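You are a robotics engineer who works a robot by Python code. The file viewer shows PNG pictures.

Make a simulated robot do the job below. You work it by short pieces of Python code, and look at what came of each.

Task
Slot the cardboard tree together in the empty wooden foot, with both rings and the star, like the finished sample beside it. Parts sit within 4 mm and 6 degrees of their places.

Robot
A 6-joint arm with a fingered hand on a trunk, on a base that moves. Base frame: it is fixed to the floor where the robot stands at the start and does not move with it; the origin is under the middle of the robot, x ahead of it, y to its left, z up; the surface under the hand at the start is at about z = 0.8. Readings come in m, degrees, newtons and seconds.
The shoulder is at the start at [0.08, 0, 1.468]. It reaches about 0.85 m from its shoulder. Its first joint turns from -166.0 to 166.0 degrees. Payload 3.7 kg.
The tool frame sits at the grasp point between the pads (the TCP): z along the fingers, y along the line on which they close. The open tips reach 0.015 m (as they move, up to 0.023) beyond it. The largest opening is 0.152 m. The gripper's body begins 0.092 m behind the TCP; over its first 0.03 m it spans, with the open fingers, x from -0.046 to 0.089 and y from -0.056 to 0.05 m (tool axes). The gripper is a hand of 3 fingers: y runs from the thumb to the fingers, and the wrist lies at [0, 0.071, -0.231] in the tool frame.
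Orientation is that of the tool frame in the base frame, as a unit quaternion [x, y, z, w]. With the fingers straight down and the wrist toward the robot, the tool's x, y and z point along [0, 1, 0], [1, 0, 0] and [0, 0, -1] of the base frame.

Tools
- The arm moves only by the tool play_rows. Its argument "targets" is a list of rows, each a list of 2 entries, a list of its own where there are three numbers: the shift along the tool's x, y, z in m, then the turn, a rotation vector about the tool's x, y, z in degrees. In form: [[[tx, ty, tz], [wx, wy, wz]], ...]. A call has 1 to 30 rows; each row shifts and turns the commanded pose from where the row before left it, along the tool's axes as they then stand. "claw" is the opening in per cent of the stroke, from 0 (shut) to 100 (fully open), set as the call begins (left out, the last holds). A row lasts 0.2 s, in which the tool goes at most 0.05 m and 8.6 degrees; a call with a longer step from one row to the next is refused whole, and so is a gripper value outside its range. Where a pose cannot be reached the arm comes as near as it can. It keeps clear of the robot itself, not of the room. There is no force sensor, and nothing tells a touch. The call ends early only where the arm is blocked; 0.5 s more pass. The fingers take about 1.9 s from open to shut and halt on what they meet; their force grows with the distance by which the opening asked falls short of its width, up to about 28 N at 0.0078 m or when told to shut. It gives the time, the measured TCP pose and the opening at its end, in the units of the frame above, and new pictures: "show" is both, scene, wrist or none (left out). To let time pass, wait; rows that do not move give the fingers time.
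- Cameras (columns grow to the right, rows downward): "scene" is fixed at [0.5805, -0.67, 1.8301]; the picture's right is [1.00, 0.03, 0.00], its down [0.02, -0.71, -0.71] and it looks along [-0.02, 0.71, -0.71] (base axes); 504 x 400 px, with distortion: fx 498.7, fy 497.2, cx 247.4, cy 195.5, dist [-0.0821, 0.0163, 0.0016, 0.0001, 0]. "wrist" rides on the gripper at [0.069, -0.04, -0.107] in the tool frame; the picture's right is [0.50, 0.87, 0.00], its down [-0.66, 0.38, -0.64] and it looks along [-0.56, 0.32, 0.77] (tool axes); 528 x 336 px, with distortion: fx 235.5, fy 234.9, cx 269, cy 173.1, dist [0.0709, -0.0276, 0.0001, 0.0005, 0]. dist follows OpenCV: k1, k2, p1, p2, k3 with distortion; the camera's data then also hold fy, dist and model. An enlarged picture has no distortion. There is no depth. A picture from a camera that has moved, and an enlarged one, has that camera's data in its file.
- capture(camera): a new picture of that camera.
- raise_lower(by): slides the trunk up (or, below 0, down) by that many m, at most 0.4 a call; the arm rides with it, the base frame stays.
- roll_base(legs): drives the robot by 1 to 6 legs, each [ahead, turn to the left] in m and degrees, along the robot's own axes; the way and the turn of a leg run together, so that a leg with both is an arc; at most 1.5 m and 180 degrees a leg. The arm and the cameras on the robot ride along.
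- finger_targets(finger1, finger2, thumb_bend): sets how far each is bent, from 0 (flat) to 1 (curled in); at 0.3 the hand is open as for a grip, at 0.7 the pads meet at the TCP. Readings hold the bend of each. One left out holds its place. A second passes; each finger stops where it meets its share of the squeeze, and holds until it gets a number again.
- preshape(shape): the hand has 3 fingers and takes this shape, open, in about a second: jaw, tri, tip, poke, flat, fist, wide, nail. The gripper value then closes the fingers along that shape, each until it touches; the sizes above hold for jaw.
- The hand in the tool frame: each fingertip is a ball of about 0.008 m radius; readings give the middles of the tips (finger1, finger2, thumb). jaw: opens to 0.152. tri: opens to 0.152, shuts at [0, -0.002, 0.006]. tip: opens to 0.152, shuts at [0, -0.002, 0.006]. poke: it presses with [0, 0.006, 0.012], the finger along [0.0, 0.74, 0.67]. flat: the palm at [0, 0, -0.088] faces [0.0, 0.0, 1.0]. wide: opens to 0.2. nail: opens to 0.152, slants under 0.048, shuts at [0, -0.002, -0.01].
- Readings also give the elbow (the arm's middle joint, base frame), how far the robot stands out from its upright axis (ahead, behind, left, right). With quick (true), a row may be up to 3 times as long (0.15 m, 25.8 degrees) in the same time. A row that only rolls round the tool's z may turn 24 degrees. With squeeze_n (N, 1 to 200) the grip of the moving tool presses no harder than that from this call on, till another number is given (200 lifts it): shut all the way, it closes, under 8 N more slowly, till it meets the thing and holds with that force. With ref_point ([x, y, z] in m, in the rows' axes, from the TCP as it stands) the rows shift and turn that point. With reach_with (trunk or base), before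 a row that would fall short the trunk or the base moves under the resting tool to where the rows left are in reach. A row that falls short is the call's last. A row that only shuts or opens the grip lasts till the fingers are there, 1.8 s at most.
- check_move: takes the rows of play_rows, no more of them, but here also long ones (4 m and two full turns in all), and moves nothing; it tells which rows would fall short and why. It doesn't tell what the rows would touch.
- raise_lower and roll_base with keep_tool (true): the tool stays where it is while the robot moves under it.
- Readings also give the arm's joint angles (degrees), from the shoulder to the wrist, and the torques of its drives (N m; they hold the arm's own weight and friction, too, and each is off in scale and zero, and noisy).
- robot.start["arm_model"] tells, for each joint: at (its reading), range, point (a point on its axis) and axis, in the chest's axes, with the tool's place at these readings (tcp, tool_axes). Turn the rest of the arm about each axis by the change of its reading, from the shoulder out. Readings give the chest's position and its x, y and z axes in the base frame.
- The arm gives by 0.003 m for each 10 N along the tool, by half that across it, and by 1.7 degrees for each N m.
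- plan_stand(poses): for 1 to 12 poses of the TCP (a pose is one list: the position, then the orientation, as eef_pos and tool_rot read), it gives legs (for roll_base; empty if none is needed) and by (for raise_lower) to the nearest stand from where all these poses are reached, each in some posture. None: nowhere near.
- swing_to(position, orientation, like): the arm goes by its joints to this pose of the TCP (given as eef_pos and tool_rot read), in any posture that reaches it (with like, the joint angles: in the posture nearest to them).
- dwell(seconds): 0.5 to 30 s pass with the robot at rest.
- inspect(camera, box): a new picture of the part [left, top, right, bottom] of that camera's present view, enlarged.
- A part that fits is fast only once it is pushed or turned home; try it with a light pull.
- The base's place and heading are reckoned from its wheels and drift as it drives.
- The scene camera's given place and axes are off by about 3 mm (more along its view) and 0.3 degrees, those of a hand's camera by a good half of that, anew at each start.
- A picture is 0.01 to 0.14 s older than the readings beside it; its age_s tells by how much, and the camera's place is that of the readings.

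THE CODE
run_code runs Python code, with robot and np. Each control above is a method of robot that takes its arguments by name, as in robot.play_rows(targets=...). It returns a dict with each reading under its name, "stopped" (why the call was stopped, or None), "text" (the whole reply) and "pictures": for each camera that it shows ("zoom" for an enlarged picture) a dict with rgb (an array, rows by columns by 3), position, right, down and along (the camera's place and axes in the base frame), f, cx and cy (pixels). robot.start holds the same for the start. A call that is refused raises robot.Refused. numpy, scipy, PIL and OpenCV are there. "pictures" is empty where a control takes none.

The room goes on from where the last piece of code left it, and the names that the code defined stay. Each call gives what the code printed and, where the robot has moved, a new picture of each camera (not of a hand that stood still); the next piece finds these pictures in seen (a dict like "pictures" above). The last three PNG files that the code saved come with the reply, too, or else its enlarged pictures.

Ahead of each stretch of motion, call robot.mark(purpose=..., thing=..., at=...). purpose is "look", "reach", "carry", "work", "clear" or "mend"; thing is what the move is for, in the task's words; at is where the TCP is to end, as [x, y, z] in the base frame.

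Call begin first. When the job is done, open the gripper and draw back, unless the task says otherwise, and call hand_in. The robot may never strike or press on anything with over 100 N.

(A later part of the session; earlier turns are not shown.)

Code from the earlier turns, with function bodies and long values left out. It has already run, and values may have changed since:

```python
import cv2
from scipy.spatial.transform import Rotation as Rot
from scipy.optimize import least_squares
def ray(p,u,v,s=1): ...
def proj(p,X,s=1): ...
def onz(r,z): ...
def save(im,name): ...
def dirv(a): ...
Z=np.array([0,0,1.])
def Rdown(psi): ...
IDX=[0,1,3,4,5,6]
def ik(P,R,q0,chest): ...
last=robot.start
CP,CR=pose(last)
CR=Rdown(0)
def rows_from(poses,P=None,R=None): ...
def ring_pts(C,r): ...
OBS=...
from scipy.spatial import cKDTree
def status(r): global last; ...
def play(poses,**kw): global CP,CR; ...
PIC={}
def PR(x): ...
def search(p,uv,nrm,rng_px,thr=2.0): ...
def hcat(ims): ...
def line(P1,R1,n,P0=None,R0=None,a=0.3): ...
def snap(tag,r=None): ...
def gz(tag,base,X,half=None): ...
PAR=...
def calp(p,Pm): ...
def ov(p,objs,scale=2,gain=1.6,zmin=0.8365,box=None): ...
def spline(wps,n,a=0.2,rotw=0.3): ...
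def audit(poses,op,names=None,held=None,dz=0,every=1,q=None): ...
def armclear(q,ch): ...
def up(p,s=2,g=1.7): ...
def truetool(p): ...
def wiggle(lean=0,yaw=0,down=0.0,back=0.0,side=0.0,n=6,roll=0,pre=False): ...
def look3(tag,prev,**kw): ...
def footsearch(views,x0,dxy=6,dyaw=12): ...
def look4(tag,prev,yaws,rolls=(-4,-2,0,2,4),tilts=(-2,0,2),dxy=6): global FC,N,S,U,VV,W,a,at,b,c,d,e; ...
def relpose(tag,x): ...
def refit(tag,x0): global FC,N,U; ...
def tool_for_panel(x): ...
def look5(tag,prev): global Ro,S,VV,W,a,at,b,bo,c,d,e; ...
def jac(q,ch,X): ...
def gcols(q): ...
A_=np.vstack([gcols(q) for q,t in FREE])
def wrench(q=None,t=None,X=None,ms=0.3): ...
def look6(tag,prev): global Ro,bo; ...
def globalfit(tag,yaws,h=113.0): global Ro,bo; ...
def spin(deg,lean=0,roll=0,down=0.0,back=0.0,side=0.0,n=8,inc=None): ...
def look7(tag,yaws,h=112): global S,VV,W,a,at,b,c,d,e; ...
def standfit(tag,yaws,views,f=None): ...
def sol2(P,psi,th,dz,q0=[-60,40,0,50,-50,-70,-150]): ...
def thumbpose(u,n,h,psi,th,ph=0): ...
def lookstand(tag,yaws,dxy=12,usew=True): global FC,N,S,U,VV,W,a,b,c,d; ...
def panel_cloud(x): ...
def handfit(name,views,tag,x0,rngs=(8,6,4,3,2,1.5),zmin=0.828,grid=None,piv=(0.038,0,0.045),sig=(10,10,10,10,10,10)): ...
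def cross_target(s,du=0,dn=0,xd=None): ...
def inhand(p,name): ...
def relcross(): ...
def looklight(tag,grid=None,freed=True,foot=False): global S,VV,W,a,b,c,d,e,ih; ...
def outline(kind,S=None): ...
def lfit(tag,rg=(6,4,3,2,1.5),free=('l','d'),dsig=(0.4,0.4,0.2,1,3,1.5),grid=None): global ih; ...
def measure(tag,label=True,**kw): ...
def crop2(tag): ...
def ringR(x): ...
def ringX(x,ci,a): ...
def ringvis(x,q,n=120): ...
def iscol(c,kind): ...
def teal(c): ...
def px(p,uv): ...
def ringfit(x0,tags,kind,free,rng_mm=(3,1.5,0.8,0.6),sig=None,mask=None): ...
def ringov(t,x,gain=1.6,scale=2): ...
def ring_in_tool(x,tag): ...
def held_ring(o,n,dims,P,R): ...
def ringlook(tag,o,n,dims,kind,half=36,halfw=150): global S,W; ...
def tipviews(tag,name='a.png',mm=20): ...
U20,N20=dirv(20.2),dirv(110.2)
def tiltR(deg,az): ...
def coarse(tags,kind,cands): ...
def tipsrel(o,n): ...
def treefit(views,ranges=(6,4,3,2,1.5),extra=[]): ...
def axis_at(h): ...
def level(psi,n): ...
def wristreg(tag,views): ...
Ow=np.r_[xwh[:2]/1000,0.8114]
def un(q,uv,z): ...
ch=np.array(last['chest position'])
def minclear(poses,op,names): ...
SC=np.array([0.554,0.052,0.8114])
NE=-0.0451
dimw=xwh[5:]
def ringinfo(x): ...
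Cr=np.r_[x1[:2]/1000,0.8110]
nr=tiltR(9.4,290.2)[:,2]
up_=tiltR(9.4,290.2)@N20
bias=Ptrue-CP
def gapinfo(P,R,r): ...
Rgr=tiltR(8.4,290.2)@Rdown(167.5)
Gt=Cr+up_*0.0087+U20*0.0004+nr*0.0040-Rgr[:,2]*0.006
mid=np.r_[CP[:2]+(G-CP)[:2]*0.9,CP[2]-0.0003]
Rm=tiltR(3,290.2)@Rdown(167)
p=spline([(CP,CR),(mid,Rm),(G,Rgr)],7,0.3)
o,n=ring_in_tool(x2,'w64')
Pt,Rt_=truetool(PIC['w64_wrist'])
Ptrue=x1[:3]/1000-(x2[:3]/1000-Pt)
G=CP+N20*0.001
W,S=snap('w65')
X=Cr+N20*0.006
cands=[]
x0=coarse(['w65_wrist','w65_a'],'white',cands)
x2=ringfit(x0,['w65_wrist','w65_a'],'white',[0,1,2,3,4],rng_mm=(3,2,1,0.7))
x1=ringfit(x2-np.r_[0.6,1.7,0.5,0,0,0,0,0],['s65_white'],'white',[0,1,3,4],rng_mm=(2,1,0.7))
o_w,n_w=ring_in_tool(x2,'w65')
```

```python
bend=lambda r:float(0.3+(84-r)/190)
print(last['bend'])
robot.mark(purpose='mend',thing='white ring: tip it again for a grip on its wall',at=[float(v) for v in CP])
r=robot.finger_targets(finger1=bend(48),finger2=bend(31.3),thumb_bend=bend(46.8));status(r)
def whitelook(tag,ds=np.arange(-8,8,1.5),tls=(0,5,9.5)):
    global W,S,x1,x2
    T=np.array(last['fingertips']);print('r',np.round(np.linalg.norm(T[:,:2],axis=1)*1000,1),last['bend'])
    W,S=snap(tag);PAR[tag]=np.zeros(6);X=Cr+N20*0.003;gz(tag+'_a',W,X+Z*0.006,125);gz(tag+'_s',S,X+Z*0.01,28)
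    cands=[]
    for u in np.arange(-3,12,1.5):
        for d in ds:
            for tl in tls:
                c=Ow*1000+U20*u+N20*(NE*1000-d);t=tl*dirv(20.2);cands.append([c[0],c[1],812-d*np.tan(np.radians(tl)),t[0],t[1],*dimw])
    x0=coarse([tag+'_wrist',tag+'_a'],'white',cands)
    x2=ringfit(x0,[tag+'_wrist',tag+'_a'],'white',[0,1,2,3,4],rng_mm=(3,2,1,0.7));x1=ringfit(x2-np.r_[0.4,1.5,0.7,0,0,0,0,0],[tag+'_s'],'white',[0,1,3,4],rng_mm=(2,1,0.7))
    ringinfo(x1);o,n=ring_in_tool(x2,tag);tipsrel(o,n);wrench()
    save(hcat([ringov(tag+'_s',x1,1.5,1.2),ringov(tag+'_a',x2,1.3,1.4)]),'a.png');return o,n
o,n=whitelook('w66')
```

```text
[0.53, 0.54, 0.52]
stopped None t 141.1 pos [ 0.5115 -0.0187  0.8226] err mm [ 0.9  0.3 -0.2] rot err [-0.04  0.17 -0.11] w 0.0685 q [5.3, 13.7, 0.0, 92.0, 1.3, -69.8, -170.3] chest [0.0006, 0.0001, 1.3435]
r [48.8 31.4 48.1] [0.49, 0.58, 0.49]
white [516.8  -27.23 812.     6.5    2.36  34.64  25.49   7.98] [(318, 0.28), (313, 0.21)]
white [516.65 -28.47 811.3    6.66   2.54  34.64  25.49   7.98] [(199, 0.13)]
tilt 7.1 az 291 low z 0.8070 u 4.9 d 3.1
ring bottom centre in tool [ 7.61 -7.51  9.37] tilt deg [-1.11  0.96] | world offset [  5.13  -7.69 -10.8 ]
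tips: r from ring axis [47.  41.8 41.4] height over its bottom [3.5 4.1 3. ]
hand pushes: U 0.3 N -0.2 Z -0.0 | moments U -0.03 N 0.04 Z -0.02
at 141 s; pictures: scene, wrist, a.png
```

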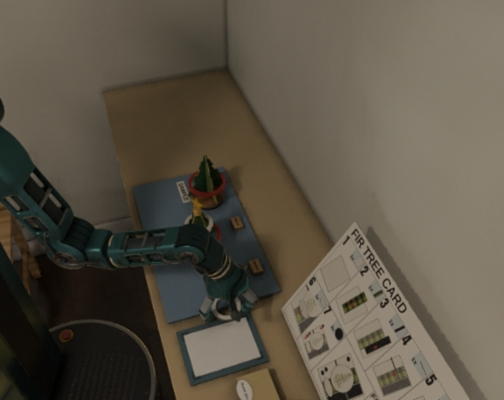

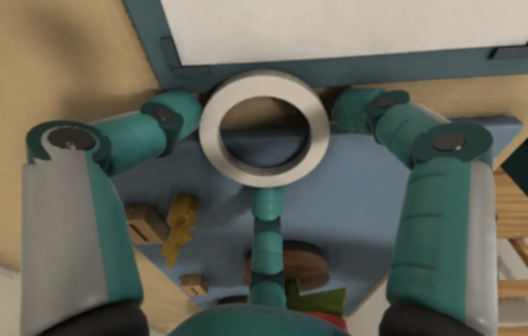

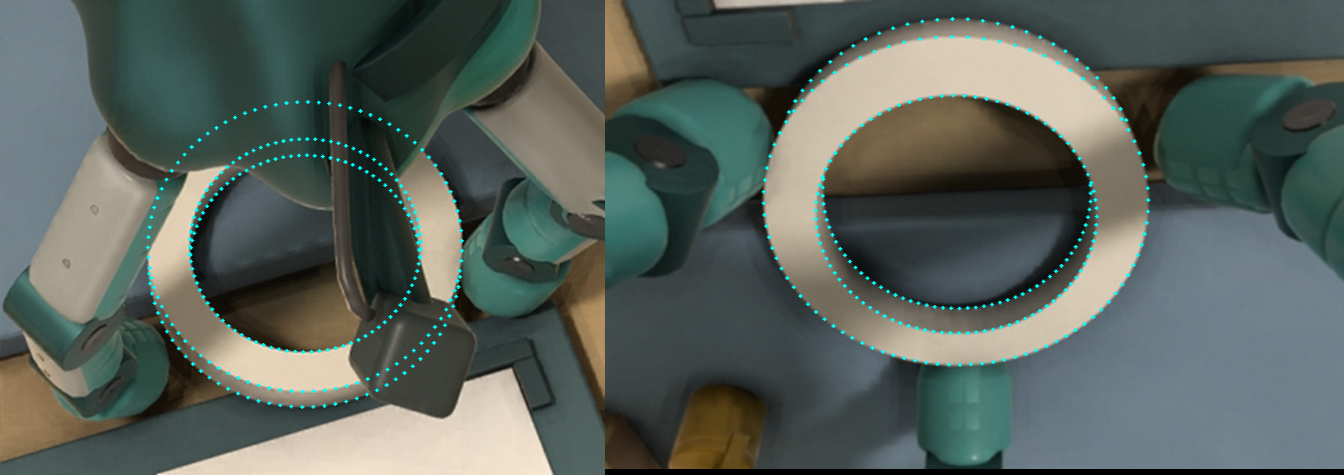

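```python
robot.mark(purpose='reach',thing='white ring',at=[float(v) for v in CP])
r=robot.finger_targets(finger1=bend(39.8),finger2=bend(27.8),thumb_bend=bend(43.8));status(r)
o_w,n_w=whitelook('w67')
tipviews('w67','b.png')
```

```text
stopped None t 142.3 pos [ 0.5125 -0.0186  0.8237] err mm [1.9 0.4 0.9] rot err [ 0.03  0.08 -0.12] w 0.0622 q [5.3, 13.7, 0.0, 92.1, 1.5, -70.0, -170.3] chest [-0.0, 0.0003, 1.3436]
r [44.3 31.1 43.6] [0.51, 0.58, 0.51]
white [515.1  -26.68 812.33   7.26   3.15  34.64  25.49   7.98] [(301, 0.35), (306, 0.22)]
white [514.95 -28.01 811.63   7.48   3.37  34.64  25.49   7.98] [(174, 0.14)]
tilt 8.2 az 294 low z 0.8067 u 3.5 d 2.1
ring bottom centre in tool [ 7.94 -6.08 10.12] tilt deg [-0.68  0.05] | world offset [  3.63  -7.57 -11.49]
tips: r from ring axis [41.3 41.  38.2] height over its bottom [4.3 3.6 3. ]
hand pushes: U -0.0 N -1.6 Z -2.6 | moments U -0.03 N -0.01 Z 0.10
at 142 s; pictures: scene, wrist, a.png, b.png
```

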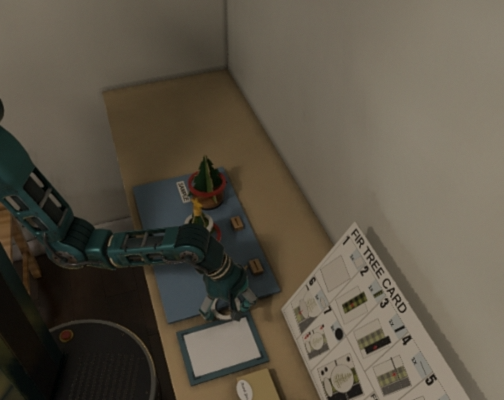

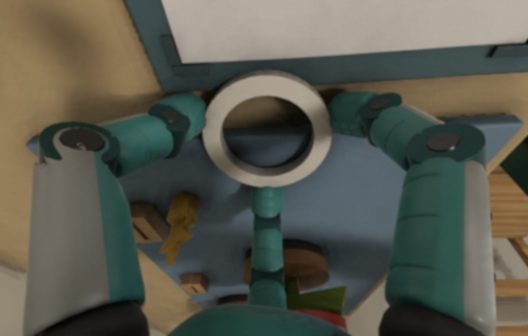

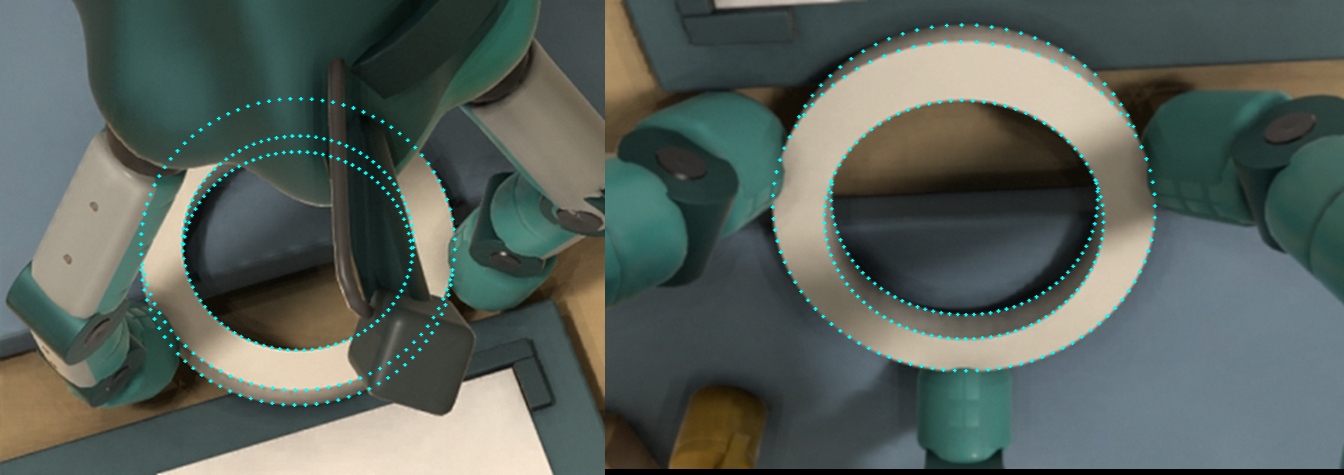

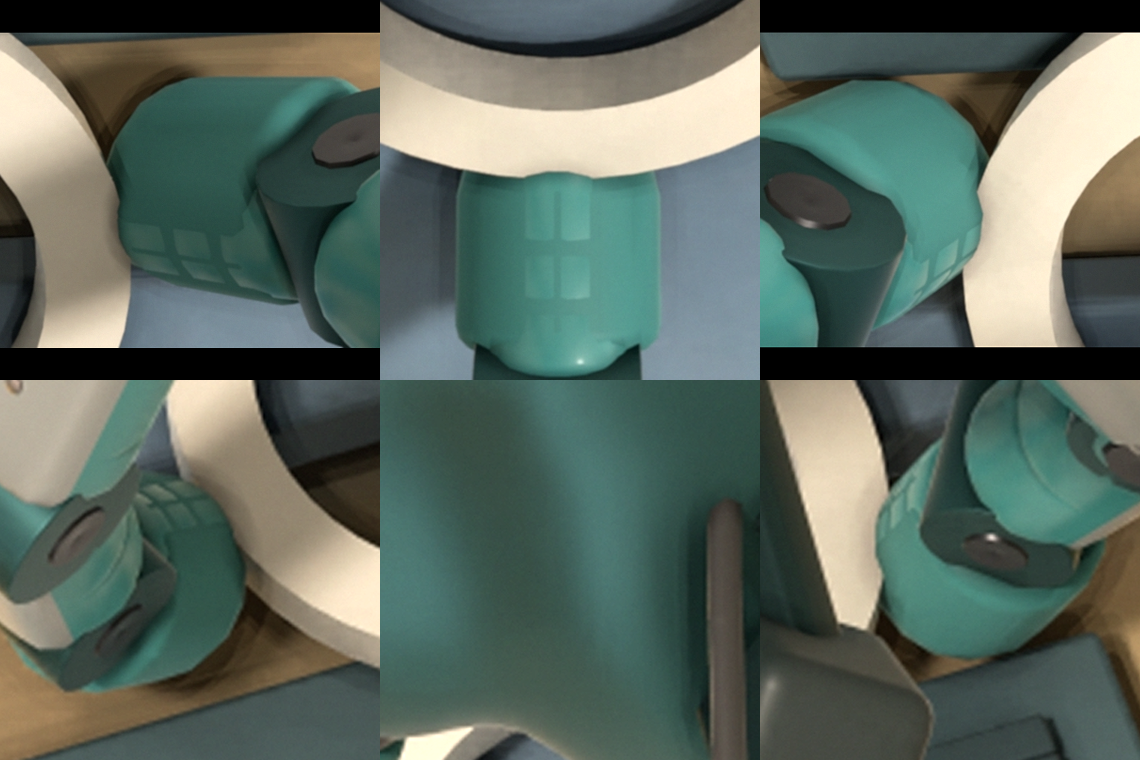

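```python
robot.mark(purpose='carry',thing='white ring',at=[0.4459,0.33,0.93])
nh=tiltR(8.4,290.2)[:,2]
L1=CP+nh*0.013;L2=CP+np.array([0.006,-0.002,0.03])
play(spline([(CP,CR),(L1,tiltR(7,290.2)@Rdown(167)),(L2,tiltR(2.5,290.2)@Rdown(165))],7,0.35))
o2,n2,xw,xs=ringlook('w68',o_w,n_w,dimw,'white',28,125);print(last['fingertips'],last['bend']);wrench();tipsrel(o2,n2)
gz('w68_star',W,SC+Z*0.02,44);None
```

```text
stopped None t 144.2 pos [ 0.5175 -0.0225  0.8526] err mm [ 0.9 -1.5 -0.2] rot err [-0.13 -0.18  0.04] w 0.0625 q [2.0, 13.9, 0.0, 97.9, -6.9, -73.6, -166.7] chest [0.0005, -0.0, 1.3435]
white [523.02 -32.78 841.19   1.14  -0.71  34.64  25.49   7.98] [(298, 0.35), (310, 0.2)]
white [522.39 -32.75 841.19   1.63  -0.55  34.64  25.49   7.98] [(244, 0.15)]
ring bottom centre in tool [ 7.48 -7.05  9.82] tilt deg [-0.59  1.64] | world offset [  4.78  -8.67 -10.21]
tips from ring centre [42.  39.2 38.1] [6.7 7.7 5. ]
[[0.0376, 0.0222, 0.0067], [-0.0249, 0.015, 0.0077], [-0.0003, -0.0444, 0.005]] [0.51, 0.59, 0.5]
hand pushes: U 0.6 N -0.1 Z -0.0 | moments U -0.10 N 0.06 Z -0.03
tips: r from ring axis [41.9 39.1 38.3] height over its bottom [3.7 3.1 3.8]
at 144 s; pictures: scene, wrist, a.png
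```

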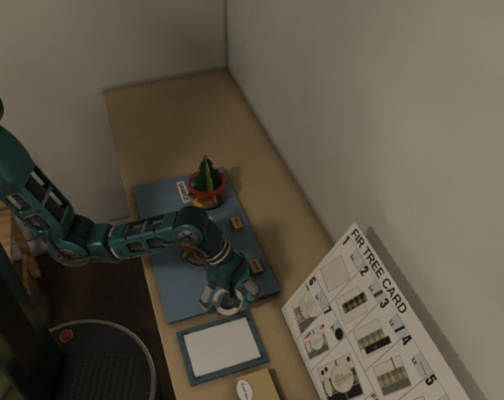

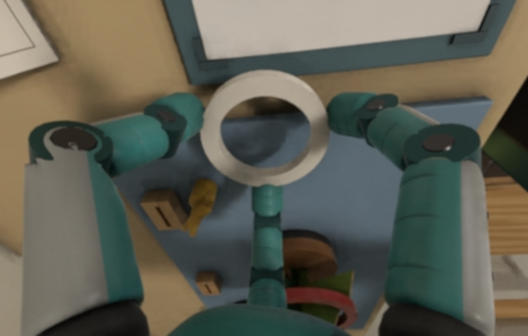

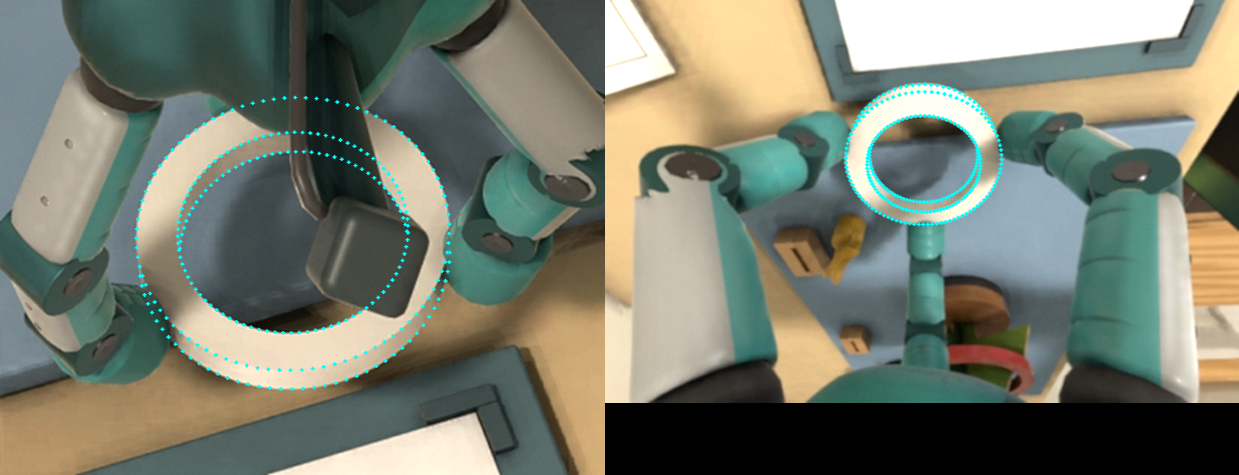

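```python
o_w,n_w=o2,n2
RL=level(164.2,n_w);BI=np.array([0.0013,-0.0018,-0.0005])
TOP=np.r_[axis_at(0.12)[:2],0.976+0.015]-RL@o_w/1000-BI
held=np.vstack([ring_pts([0,0,-z],r) for z in (0,0.008) for r in (0.0255,0.030,0.0346)])+o_w/1000
D1=TOP-Z*0.042
wp=[(CP,CR),(np.array([0.545,-0.005,0.93]),level(160,n_w)),(np.array([0.562,0.07,0.995]),level(160,n_w)),(np.array([0.558,0.18,1.008]),level(162,n_w)),(np.array([0.505,0.29,TOP[2]+0.004]),RL),(TOP+np.array([0.012,-0.006,0.0]),RL),(TOP-Z*0.016,RL),(D1,RL)]
p=spline(wp,26,0.2);q=audit(p,0.07,['dark','light','sample'],held=held,every=2)
dense=spline(wp,90,0.2)
print(minclear(dense,0.07,['dark','light','sample','star','red']),min(min(cKDTree(OBS[k]).query(held@R_.T+P_)[0].min() for k in('dark','light','sample')) for P_,R_ in dense))
qq=last['joint angles']
for P_,R_ in p[::3]:
    qq,e=ik(P_,R_,qq,ch);print(armclear(qq,ch)[0],end=' ')
print(robot.check_move(targets=rows_from(p))['text'])
```

```text
0 [ 0.518 -0.021  0.855] {'sample': 49, 'dark': 271, 'light': 230, 'wall': 251, 'mat': 24} {'sample': 97, 'dark': 320, 'light': 276} [   2   14   98   -7  -74 -166] 
2 [ 0.525 -0.02   0.874] {'sample': 60, 'dark': 273, 'light': 234, 'wall': 244, 'mat': 43} {'sample': 98, 'dark': 322, 'light': 276} [   1   16   99   -9  -78 -165] 
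4 [ 0.538 -0.012  0.91 ] {'sample': 77, 'dark': 273, 'light': 239, 'wall': 231, 'mat': 79} {'sample': 100, 'dark': 322, 'light': 276} [  -1   21  100  -12  -84 -162] 
6 [0.551 0.007 0.95 ] {'sample': 84, 'dark': 262, 'light': 241, 'wall': 213, 'mat': 119} {'sample': 108, 'dark': 311, 'light': 271} [  -4   26  101  -14  -91 -161] 
8 [0.561 0.05  0.987] {'sample': 81, 'dark': 234, 'light': 222, 'wall': 189, 'mat': 156} {'sample': 100, 'dark': 278, 'light': 249} [  -9   31  101  -17  -97 -158] 
10 [0.562 0.097 1.   ] {'sample': 77, 'dark': 199, 'light': 191, 'wall': 172, 'mat': 169} {'sample': 77, 'dark': 236, 'light': 215} [ -15   34   99  -21  -99 -154] 
12 [0.56  0.15  1.007] {'sample': 52, 'dark': 159, 'light': 154, 'wall': 155, 'mat': 176} {'sample': 66, 'dark': 190, 'light': 175} [ -22   37   95  -24 -100 -150] 
14 [0.555 0.2   1.008] {'sample': 50, 'dark': 121, 'light': 117, 'wall': 142, 'mat': 177} {'sample': 73, 'dark': 146, 'light': 136} [ -28   39   91  -26  -99 -146] 
16 [0.533 0.249 1.007] {'sample': 63, 'dark': 78, 'light': 76, 'wall': 144, 'mat': 176} {'sample': 85, 'dark': 95, 'light': 91} [ -34   40   89  -29 -100 -142] 
18 [0.504 0.292 1.006] {'sample': 89, 'dark': 39, 'light': 42, 'wall': 157, 'mat': 175} {'sample': 106, 'dark': 47, 'light': 44} [ -40   40   88  -31 -102 -138] 
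20 [0.463 0.327 1.003] {'sample': 123, 'dark': 28, 'light': 29, 'wall': 183, 'mat': 172} {'sample': 130, 'dark': 19, 'light': 19} [ -47   39   89  -35 -105 -133] 
22 [0.44  0.341 0.982] {'sample': 119, 'dark': 20, 'light': 23, 'wall': 200, 'mat': 151} {'sample': 135, 'dark': 18, 'light': 16} [ -50   36   89  -36 -104 -130] 
24 [0.44  0.341 0.962] {'sample': 106, 'dark': 13, 'light': 21, 'wall': 200, 'mat': 131} {'sample': 129, 'dark': 8, 'light': 6} [ -50   35   88  -35 -102 -128] 
25 [0.44  0.341 0.96 ] {'sample': 105, 'dark': 13, 'light': 21, 'wall': 200, 'mat': 129} {'sample': 128, 'dark': 7, 'light': 5} [ -50   35   87  -35 -101 -127] 
max step 0.028491655690331425 1.343820745139918
{'sample': 48, 'dark': 13, 'star': 27, 'red': 62, 'light': 21, 'wall': 141, 'mat': 22} 0.005266179931857887
{'sample': 151, 'dark': 354} {'sample': 157, 'dark': 352} {'sample': 165, 'dark': 345} {'sample': 157, 'dark': 316} {'sample': 152, 'dark': 279} {'sample': 162, 'dark': 250} {'sample': 185, 'dark': 234} {'sample': 213, 'dark': 237} {'sample': 211, 'dark': 218} every row is in reach
fingertips at the last pose, as now bent (base frame): [[0.41, 0.31, 0.954], [0.434, 0.369, 0.954], [0.484, 0.329, 0.954]]
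at 144 s; pictures: scene, wrist
```

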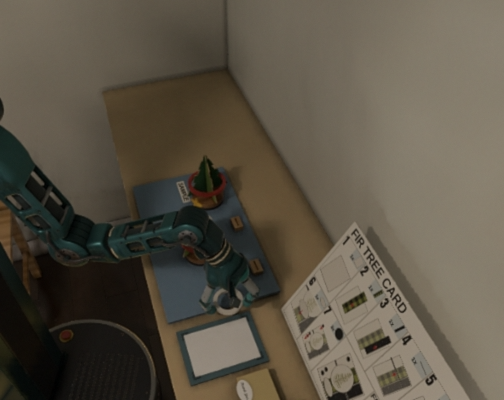

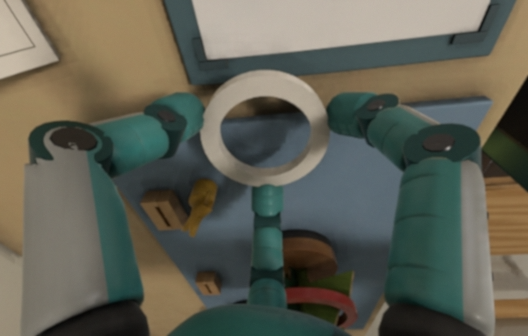

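```python
p=spline(wp,29,0.3)
robot.mark(purpose='carry',thing='white ring',at=[float(v) for v in D1])
play(p)
o2,n2,xw,xs=ringlook('w69',o_w,n_w,dimw,'white',32,135);tipsrel(o2,n2);wrench()
wristreg('w69',[(PIC['w69_ra'],['d','l','foot']),(PIC['w69_wrist'],['d','l'])])
xw=ringfit(held_ring(o2,n2,dimw,*truetool(W)),['w69_wrist','w69_ra'],'white',[0,1,2,3,4],rng_mm=(2,1,0.7))
xs=ringfit(xw,['w69_rs'],'white',[0,1,3,4],rng_mm=(2,1,0.7))
print('axis',axis_at(0.11)*1000,'true tool',truetool(W)[0]*1000,'CP',CP*1000)
save(hcat([ov(PIC['w69_ra'],['d','l','foot'],1.5,1.3),ov(PIC['w69_rs'],['d','l','foot'],1.3)]),'b.png')
```

```text
stopped None t 150.3 pos [0.4408 0.342  0.9594] err mm [ 0.7  1.4 -0.2] rot err [ 0.1   0.15 -0.14] w 0.062 q [-49.9, 35.0, 0.0, 86.9, -34.8, -101.3, -127.3] chest [0.0005, 0.0002, 1.3435]
white [445.28 331.3  947.9    0.23   0.3   34.64  25.49   7.98] [(272, 0.33), (266, 0.16)]
white [445.78 332.23 947.9    0.6    0.35  34.64  25.49   7.98] [(230, 0.12)]
ring bottom centre in tool [ 7.28 -7.05 10.  ] tilt deg [-0.42  1.53] | world offset [  4.49  -8.75 -10.3 ]
tips from ring centre [42.1 39.  38.1] [6.7 7.7 5. ]
tips: r from ring axis [42.1 38.9 38.2] height over its bottom [3.9 3.1 4.1]
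hand pushes: U 0.3 N 0.0 Z -0.1 | moments U 0.00 N -0.05 Z 0.02
[(0, 'd', 413, 0.34), (0, 'l', 117, 0.4), (0, 'foot', 29, 0.18), (1, 'd', 460, 0.48), (1, 'l', 213, 0.49)]
w69 [-0.34  0.91 -0.16  0.27 -0.03  0.17] +- [0.15 0.18 0.36 0.08 0.07 0.07]
white [445.63 331.4  948.26  -0.04   0.33  34.64  25.49   7.98] [(272, 0.34), (265, 0.17)]
white [445.83 331.82 948.26   0.57   0.35  34.64  25.49   7.98] [(230, 0.11)]
axis [445.9351 329.8527 931.9546] true tool [441.1624 340.2063 958.5203] CP [440.1458 340.5979 959.5972]
at 150 s; pictures: scene, wrist, a.png, b.png
```

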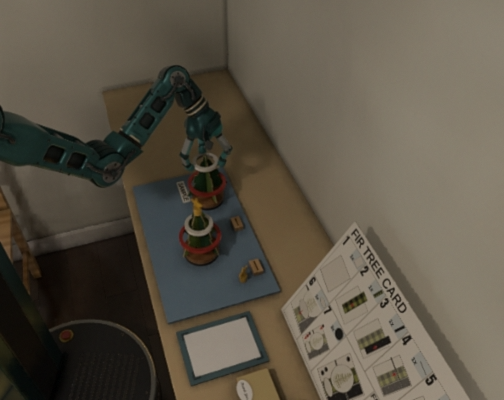

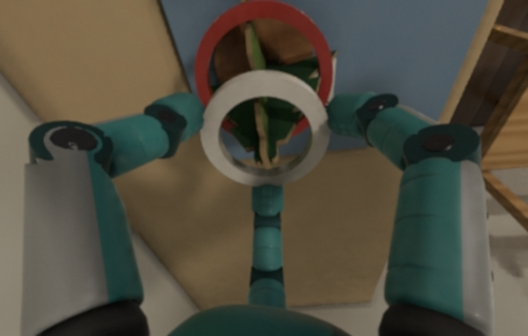

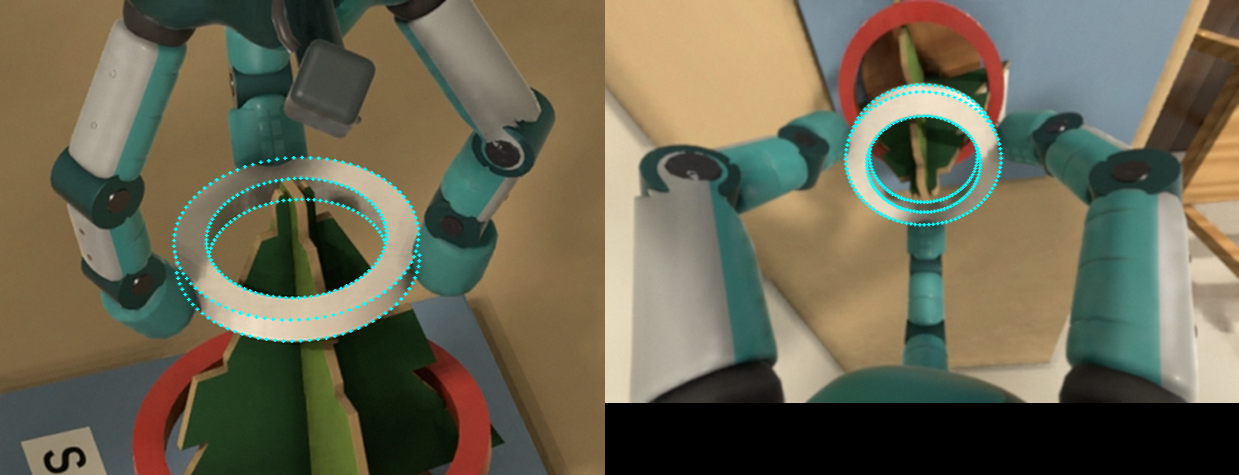

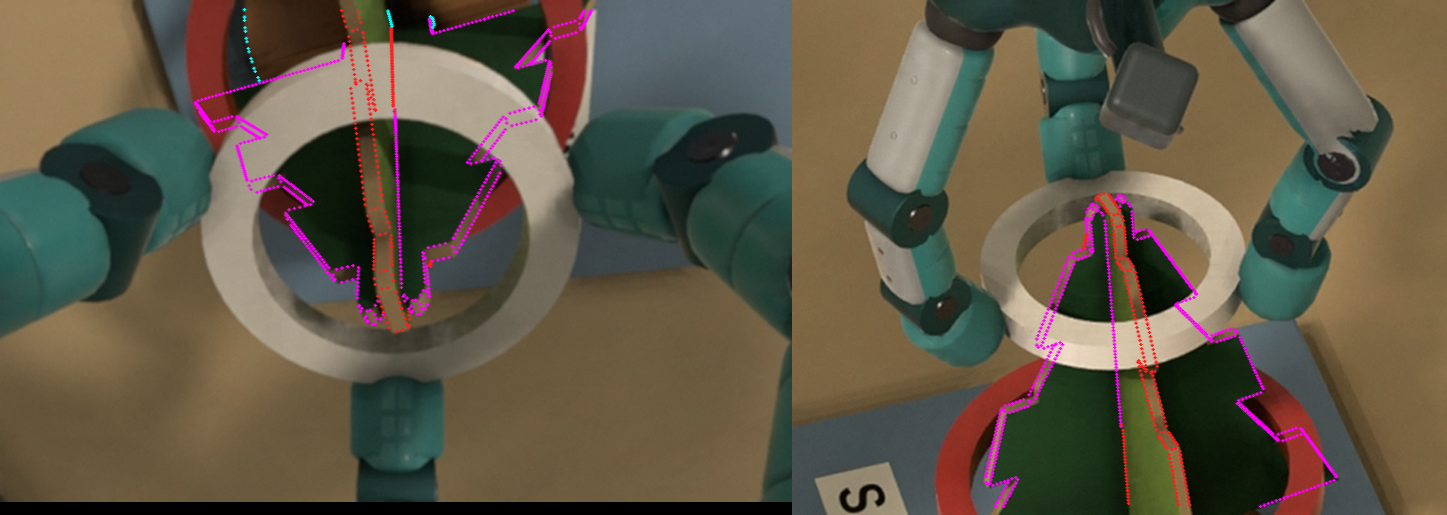

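```python
c=np.array([0.0002,-0.0017,0]);D2=CP+c-Z*0.0296
p=[(CP+c*0.7-Z*0.002,CR),(CP+c-Z*0.006,CR)]+line(D2,CR,6,CP+c-Z*0.006,CR,a=0.25)
robot.mark(purpose='carry',thing='white ring',at=[float(v) for v in D2])
play(p)
o2,n2,xw,xs=ringlook('w70',o2,n2,dimw,'white',32,135);tipsrel(o2,n2);wrench()
wristreg('w70',[(PIC['w70_ra'],['d','l','foot']),(PIC['w70_wrist'],['d','l'])])
xw=ringfit(held_ring(o2,n2,dimw,*truetool(W)),['w70_wrist','w70_ra'],'white',[0,1,2,3,4],rng_mm=(2,1,0.7))
xs=ringfit(xw,['w70_rs'],'white',[0,1,3,4],rng_mm=(2,1,0.7))
print('axis',axis_at(0.1)*1000,'true tool',truetool(W)[0]*1000,'CP',CP*1000)
save(hcat([ov(PIC['w70_ra'],['d','l','foot'],1.5,1.3),ov(PIC['w70_rs'],['d','l','foot'],1.3)]),'b.png')
```

```text
stopped None t 152.2 pos [0.4396 0.3399 0.9289] err mm [-0.7  1.  -1.1] rot err [ 0.11  0.14 -0.05] w 0.062 q [-49.8, 32.8, 0.0, 84.2, -34.3, -97.1, -124.5] chest [0.0005, 0.0003, 1.3435]
white [445.18 329.05 919.07  -0.1    0.26  34.64  25.49   7.98] [(155, 0.44), (156, 0.28)]
white [445.14 329.53 919.07   0.35   0.44  34.64  25.49   7.98] [(146, 0.15)]
ring bottom centre in tool [ 7.4  -7.12  9.91] tilt deg [-0.81  1.65] | world offset [  4.54  -8.86 -10.22]
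tips from ring centre [42.1 39.1 38.1] [6.7 7.7 5. ]
tips: r from ring axis [42.1 39.1 38.2] height over its bottom [3.6 3.3 3.9]
hand pushes: U 0.1 N 0.0 Z -0.1 | moments U -0.00 N -0.05 Z 0.02
[(0, 'd', 394, 0.46), (0, 'l', 178, 0.53), (0, 'foot', 34, 0.41), (1, 'd', 403, 0.44), (1, 'l', 247, 0.52)]
w70 [-0.18  1.    0.12  0.26  0.04  0.2 ] +- [0.14 0.19 0.22 0.08 0.08 0.07]
white [445.12 329.34 919.31  -0.39   0.35  34.64  25.49   7.98] [(154, 0.44), (153, 0.26)]
white [445.17 329.26 919.31   0.32   0.44  34.64  25.49   7.98] [(147, 0.15)]
axis [445.9209 329.8522 921.9546] true tool [440.6072 338.2675 929.4984] CP [440.3458 338.8979 929.9972]
at 152 s; pictures: scene, wrist, a.png, b.png
```

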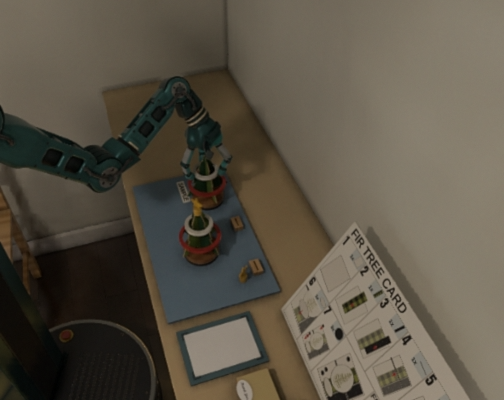

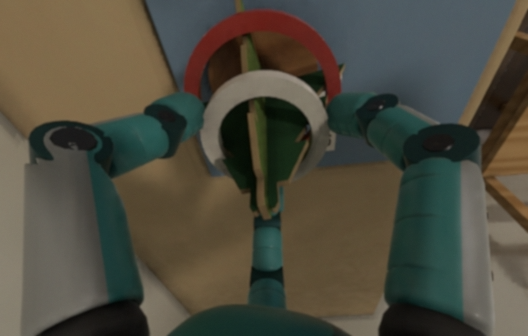

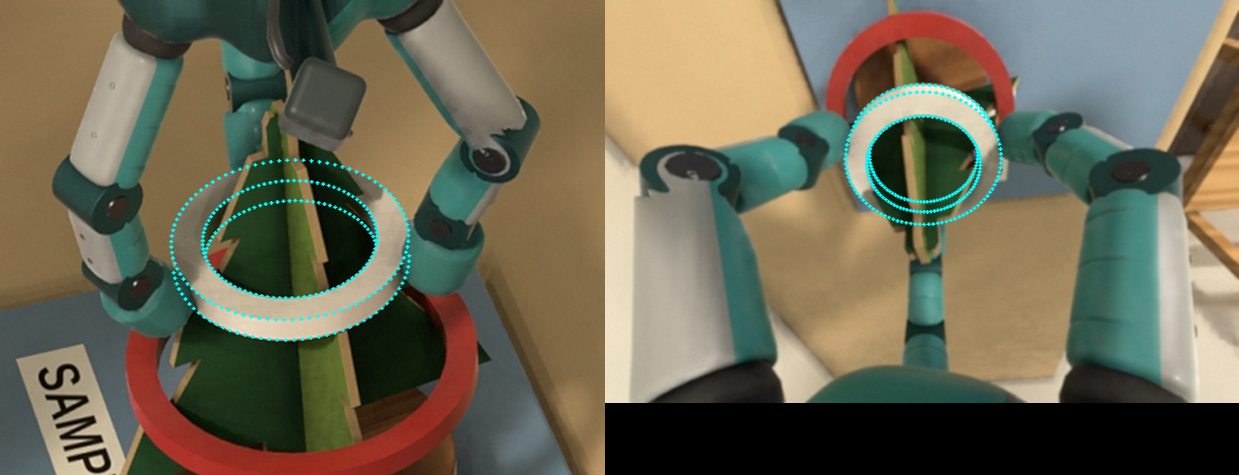

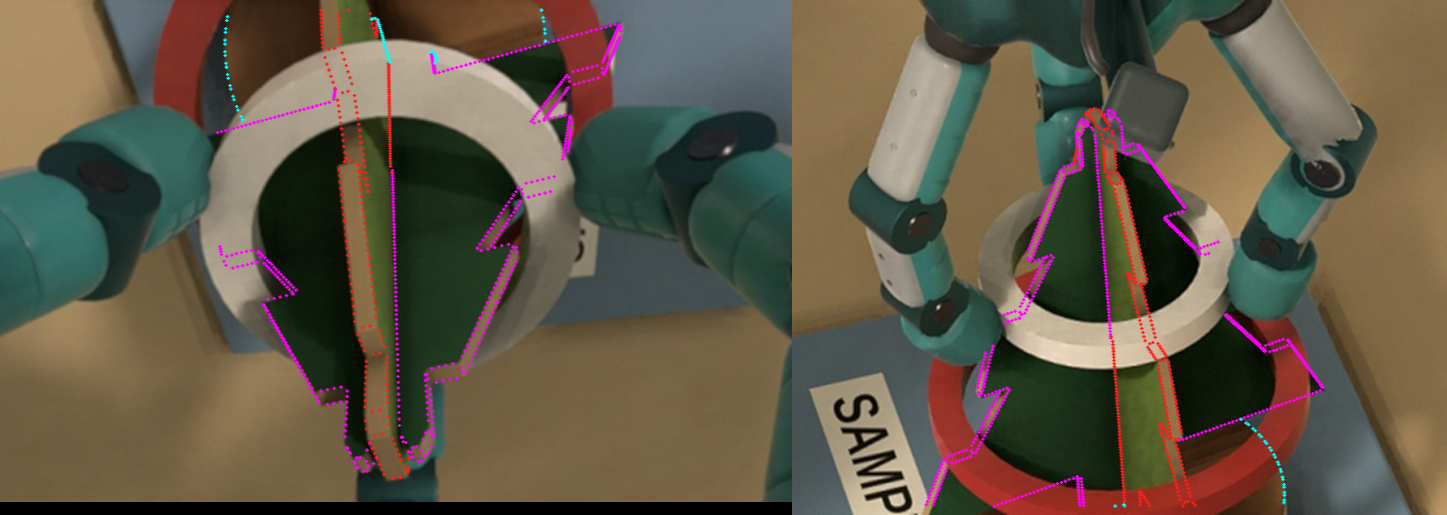

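```python
robot.mark(purpose='clear',thing='white ring',at=[float(v) for v in CP])
r=robot.finger_targets(finger1=bend(52),finger2=bend(50),thumb_bend=bend(52));status(r);print(last['fingertips'])
W,S=snap('w71');PAR['w71']=PAR['w70'].copy();X=axis_at(0.1);gz('w71_rs',S,X,34);gz('w71_ra',W,X,135)
wristreg('w71',[(PIC['w71_ra'],['d','l','foot']),(PIC['w71_wrist'],['d','l'])])
xw=ringfit([445.6,329.6,917.8,0,0,*dimw],['w71_wrist','w71_ra'],'white',[0,1,2,3,4],rng_mm=(3,2,1,0.7))
xs=ringfit(xw,['w71_rs'],'white',[0,1,3,4],rng_mm=(2,1,0.7));XW=xw.copy()
o,n=ring_in_tool(xw,'w71');tipsrel(o,n)
save(hcat([ringov('w71_rs',xs,1.6,1.2),ringov('w71_wrist',xw,1.6,1.2)]),'a.png')
a=gz('s71_star',S,SC+Z*0.02,14);b=gz('s71_sstar',S,[0.4439,0.1359,0.987],14)
save(np.vstack([hcat([up(a,1.3,1.6),up(b,1.3,1.6)]),hcat([up(PIC['w68_star'],1.2,1.5),up(PIC['w30_star'],1.2,1.5)])[:,:1310]]) if False else hcat([up(a,1.3,1.6),up(b,1.3,1.6)]),'b.png')
save(hcat([up(PIC['w68_star'],1.3,1.5),up(PIC['w30_star'],1.3,1.5)]),'c.png')
```

```text
stopped None t 153.5 pos [0.4395 0.3398 0.929 ] err mm [-0.8  0.9 -1. ] rot err [ 0.11  0.14 -0.05] w 0.0778 q [-49.8, 32.7, 0.0, 84.3, -34.3, -97.1, -124.5] chest [0.0004, 0.0003, 1.3435]
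[[0.0455, 0.0274, 0.0058], [-0.0331, 0.0186, 0.0071], [-0.0003, -0.0544, 0.0064]]
[(0, 'd', 407, 0.43), (0, 'l', 186, 0.5), (0, 'foot', 27, 0.5), (1, 'd', 418, 0.38), (1, 'l', 243, 0.46)]
w71 [ 0.05  0.55  0.43  0.22 -0.04  0.19] +- [0.13 0.2  0.24 0.09 0.07 0.06]
white [445.57 329.01 917.78  -0.91  -0.04  34.64  25.49   7.98] [(166, 0.44), (168, 0.29)]
white [445.59 328.8  917.78  -0.16   0.13  34.64  25.49   7.98] [(166, 0.15)]
ring bottom centre in tool [ 7.53 -7.78 11.04] tilt deg [-1.27  2.13] | world offset [  5.08  -9.21 -11.34]
tips: r from ring axis [51.7 48.3 47.4] height over its bottom [5.7 5.8 3.1]
at 153 s; pictures: scene, wrist, a.png, b.png, c.png
```

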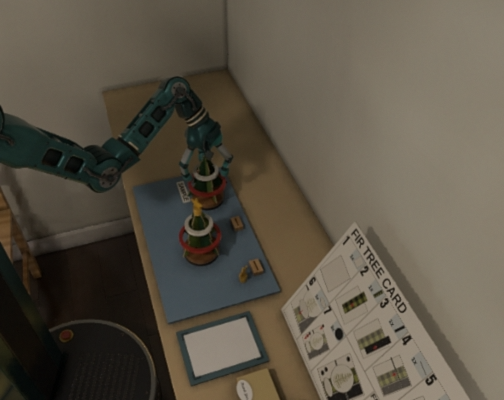

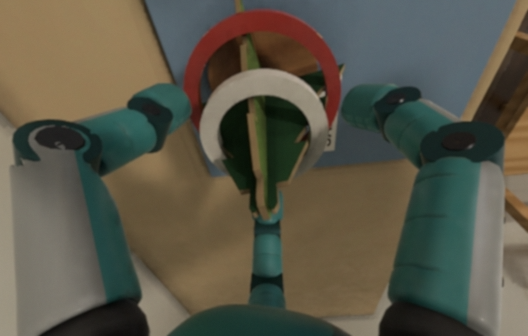

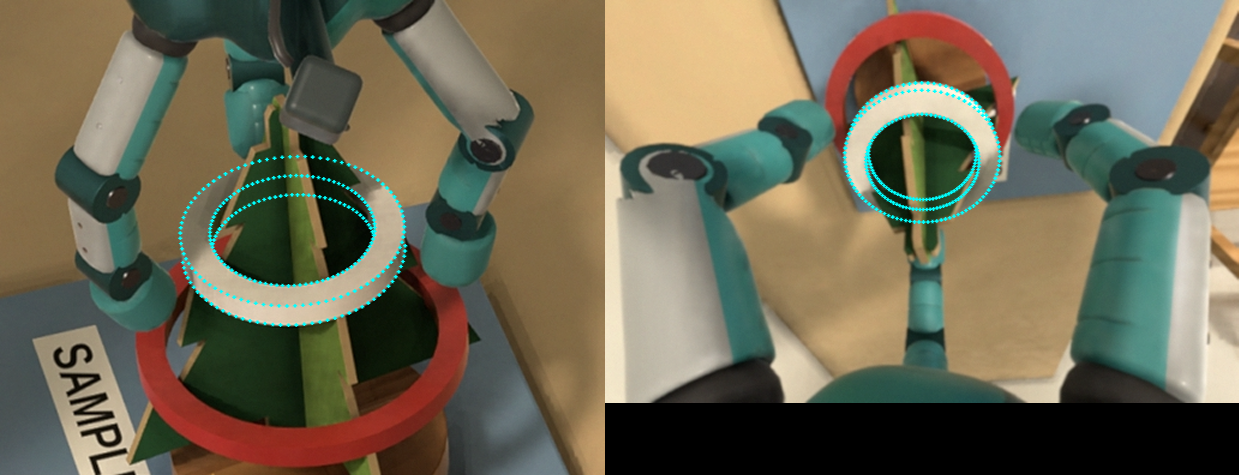

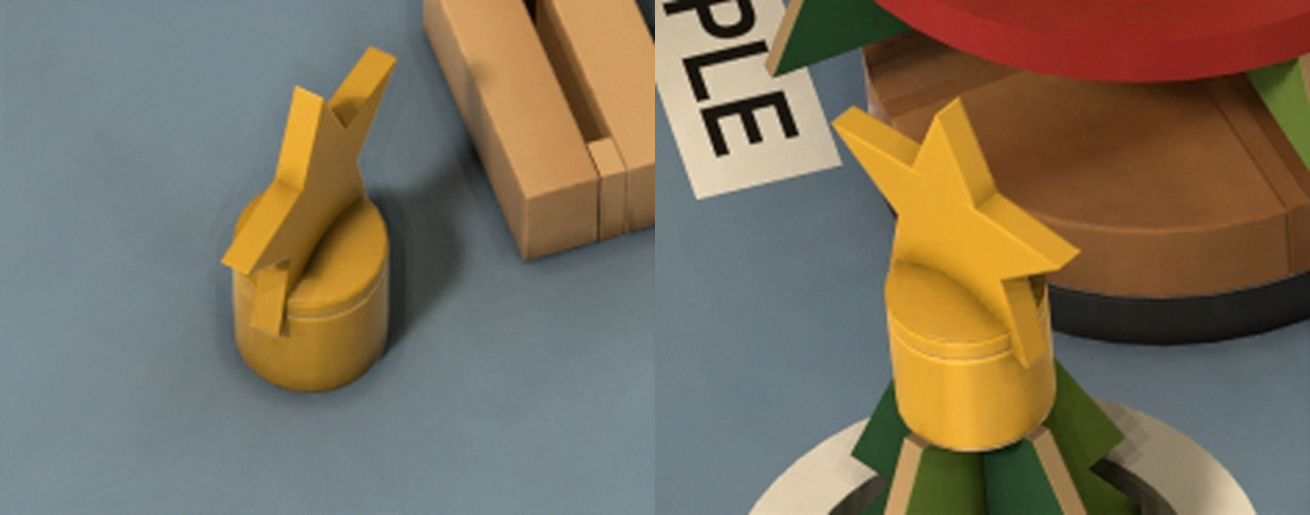

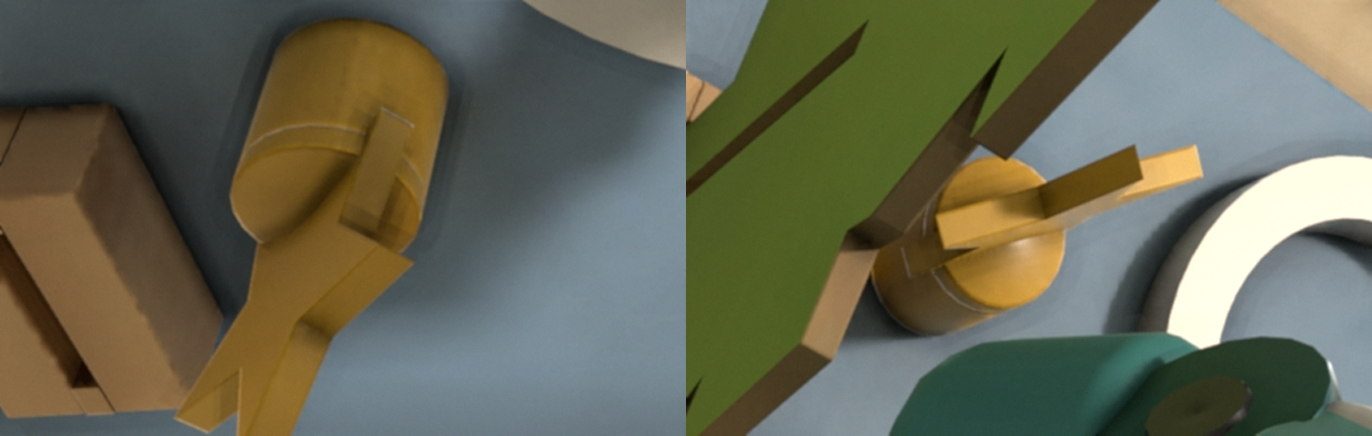

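```python
from matplotlib.path import Path as _Path
def starR(x): return Rot.from_rotvec(np.radians([x[4],x[5],0])).as_matrix()@Rot.from_euler('z',x[3],degrees=True).as_matrix()
def starpoly(x): return np.array([[(x[9] if k%2==0 else x[10])*np.sin(np.radians(36*k)),x[8]+(x[9] if k%2==0 else x[10])*np.cos(np.radians(36*k))] for k in range(10)])
def starX(x,ty,k,t):
    pl=starpoly(x);L=np.zeros((len(ty),3));kk=k.astype(int)%10
    m=ty<2;a_=pl[kk]*(1-t[:,None])+pl[(kk+1)%10]*t[:,None];L[m]=np.c_[a_[:,0],(ty-0.5)*x[11],a_[:,1]][m]
    m=ty==2;L[m]=np.c_[pl[kk][:,0],(t-0.5)*x[11],pl[kk][:,1]][m]
    m=(ty==3)|(ty==4);L[m]=np.c_[x[6]*np.cos(t),x[6]*np.sin(t),(ty-3)*x[7]][m]
    m=ty==5;L[m]=np.c_[x[6]*np.cos(k),x[6]*np.sin(k),t*x[7]][m]
    return (L@starR(x).T+x[:3])/1000
def starvis(x,q):
    ty=[];k=[];t=[]
    for s in (0,1):
        for i in range(10):
            for v in np.linspace(0.12,0.88,8): ty.append(s);k.append(i);t.append(v)
    for i in range(10):
        for v in (0.3,0.5,0.7): ty.append(2);k.append(i);t.append(v)
    for s in (3,4):
        for v in np.radians(np.arange(0,360,6)): ty.append(s);k.append(0);t.append(v)
    c=(q['position']*1000-x[:3])@starR(x);az=np.arctan2(c[1],c[0]);da=np.arccos(min(1,x[6]/np.hypot(c[0],c[1])))
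    for s in (-1,1):
        for v in np.linspace(0.1,0.9,14): ty.append(5);k.append(az+s*da);t.append(v)
    ty,k,t=np.array(ty),np.array(k,float),np.array(t);X=starX(x,ty,k,t);d=q['position']-X;d/=np.linalg.norm(d,axis=1)[:,None];ok=np.ones(len(X),bool);pa=_Path(starpoly(x))
    for s in np.arange(0.4,45,0.4):
        L=(X*1000+d*s-x[:3])@starR(x)
        ok&=~((np.hypot(L[:,0],L[:,1])<x[6]-0.05)&(L[:,2]>0)&(L[:,2]<x[7]))&~((np.abs(L[:,1])<x[11]/2)&pa.contains_points(L[:,[0,2]]))
    return ty[ok],k[ok],t[ok]
def yellow(c):
    c=c.astype(float)+1;return (c[:,0]>2.3*c[:,2])&(c[:,1]>0.55*c[:,0])&(c[:,1]<0.9*c[:,0])
def starfit(x0,tags,free,rng_mm=(2,1.2,0.7,0.5),sig=None,shift=False,mask=None):
    x=np.array(x0,float);x0=x.copy();free=list(free);sig=np.array([10,10,10,20,10,10,3,3,3,3,3,2.]) if sig is None else np.array(sig,float)
    Q=[calp(PIC[t],PAR) for t in tags];sh=np.zeros((len(tags),3));wr=[i for i,t in enumerate(tags) if shift and PIC[t]['cam']=='wrist']
    for rm in rng_mm:
        obs=[]
        for i,(tg,q) in enumerate(zip(tags,Q)):
            p=PIC[tg];y=x.copy();y[:3]+=sh[i];ty,k,t=starvis(y,q);X=starX(y,ty,k,t);uv=proj(q,X);tv=proj(q,starX(y,ty,k,t+0.003))-uv;tv/=np.linalg.norm(tv,axis=1)[:,None]+1e-12;nr=tv[:,::-1]*[1,-1]
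            sc=q['f']/np.mean((X-q['position'])@q['along'])/1000;h,w=p['rgb'].shape[:2]
            s,ok,g=search(p,uv,nr,max(rm*sc,2.0));e=uv+nr*s[:,None];c1,c2=px(p,e+nr*3),px(p,e-nr*3)
            ok&=(yellow(c1)|yellow(c2))&~teal(c1)&~teal(c2)&(e[:,0]>4)&(e[:,0]<w-5)&(e[:,1]>4)&(e[:,1]<h-5)
            obs.append((i,q,ty[ok],k[ok],t[ok],e[ok],nr[ok],np.minimum(g[ok]/10,1),max(0.6,rm*sc/5)))
        def parts(v):
            y=x.copy();y[free]=v[:len(free)];s_=sh.copy();s_[wr]=v[len(free):].reshape(-1,3);out=[]
            for i,q,ty,k,t,e,nr,w,fs in obs:
                yy=y.copy();yy[:3]+=s_[i];out.append(((proj(q,starX(yy,ty,k,t))-e)*nr).sum(1) if len(ty) else np.zeros(0))
            return y,s_,out
        def res(v):
            y,s_,out=parts(v)
            return np.concatenate([np.sign(r)*o[8]*np.sqrt(np.log1p((r/o[8])**2))*o[7] for r,o in zip(out,obs)]+[(y-x0)[free]/sig[free]*2,s_[wr].ravel()/1.5*2])
        so=least_squares(res,np.r_[x[free],sh[wr].ravel()],max_nfev=15);x,sh,out=parts(so.x)
    print('star',np.round(x,2),[(len(r),round(float(np.median(np.abs(r))),2)) for r in out if len(r)],np.round(sh[wr],1).tolist() if wr else '')
    global SHF
    SHF=dict(zip(tags,sh));return x
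def starov(tg,x,gain=1.5,scale=1.3,sh=None):
    p=PIC[tg];q=calp(p,PAR);im=cv2.resize(np.clip(p['rgb']*gain,0,255).astype(np.uint8),None,fx=scale,fy=scale,interpolation=cv2.INTER_CUBIC)
    y=np.array(x,float);y[:3]+=0 if sh is None else sh
    for u,v in proj(q,starX(y,*starvis(y,q)),scale): cv2.circle(im,(int(round(u*4)),int(round(v*4))),5,(0,60,255),-1,cv2.LINE_AA,2)
    return im
q=calp(PIC['s71_star'],PAR)
A_=onz(ray(q,235,268,1.3),0.8114+0.033);B_=onz(ray(q,383,51,1.3),0.8114+0.033);print(A_,B_,np.linalg.norm(A_-B_),np.degrees(np.arctan2(*(B_-A_)[1::-1])))
xs0=np.array([554,50.5,811.4,70,0,0,10,17,27,18,8,4.])
xst=starfit(xs0,['s71_star'],[0,1,3,6,7,8,9,10,11],rng_mm=(4,3,2,1.2,0.7,0.5))
save(hcat([starov('s71_star',xst),starov('w68_star',xst)]),'a.png')
```

```text
Traceback (most recent call last):
  File "code146", line 1, in <module>
    from matplotlib.path import Path as _Path
ModuleNotFoundError: No module named 'matplotlib'
at 153 s; pictures: none, as the robot has not moved
```

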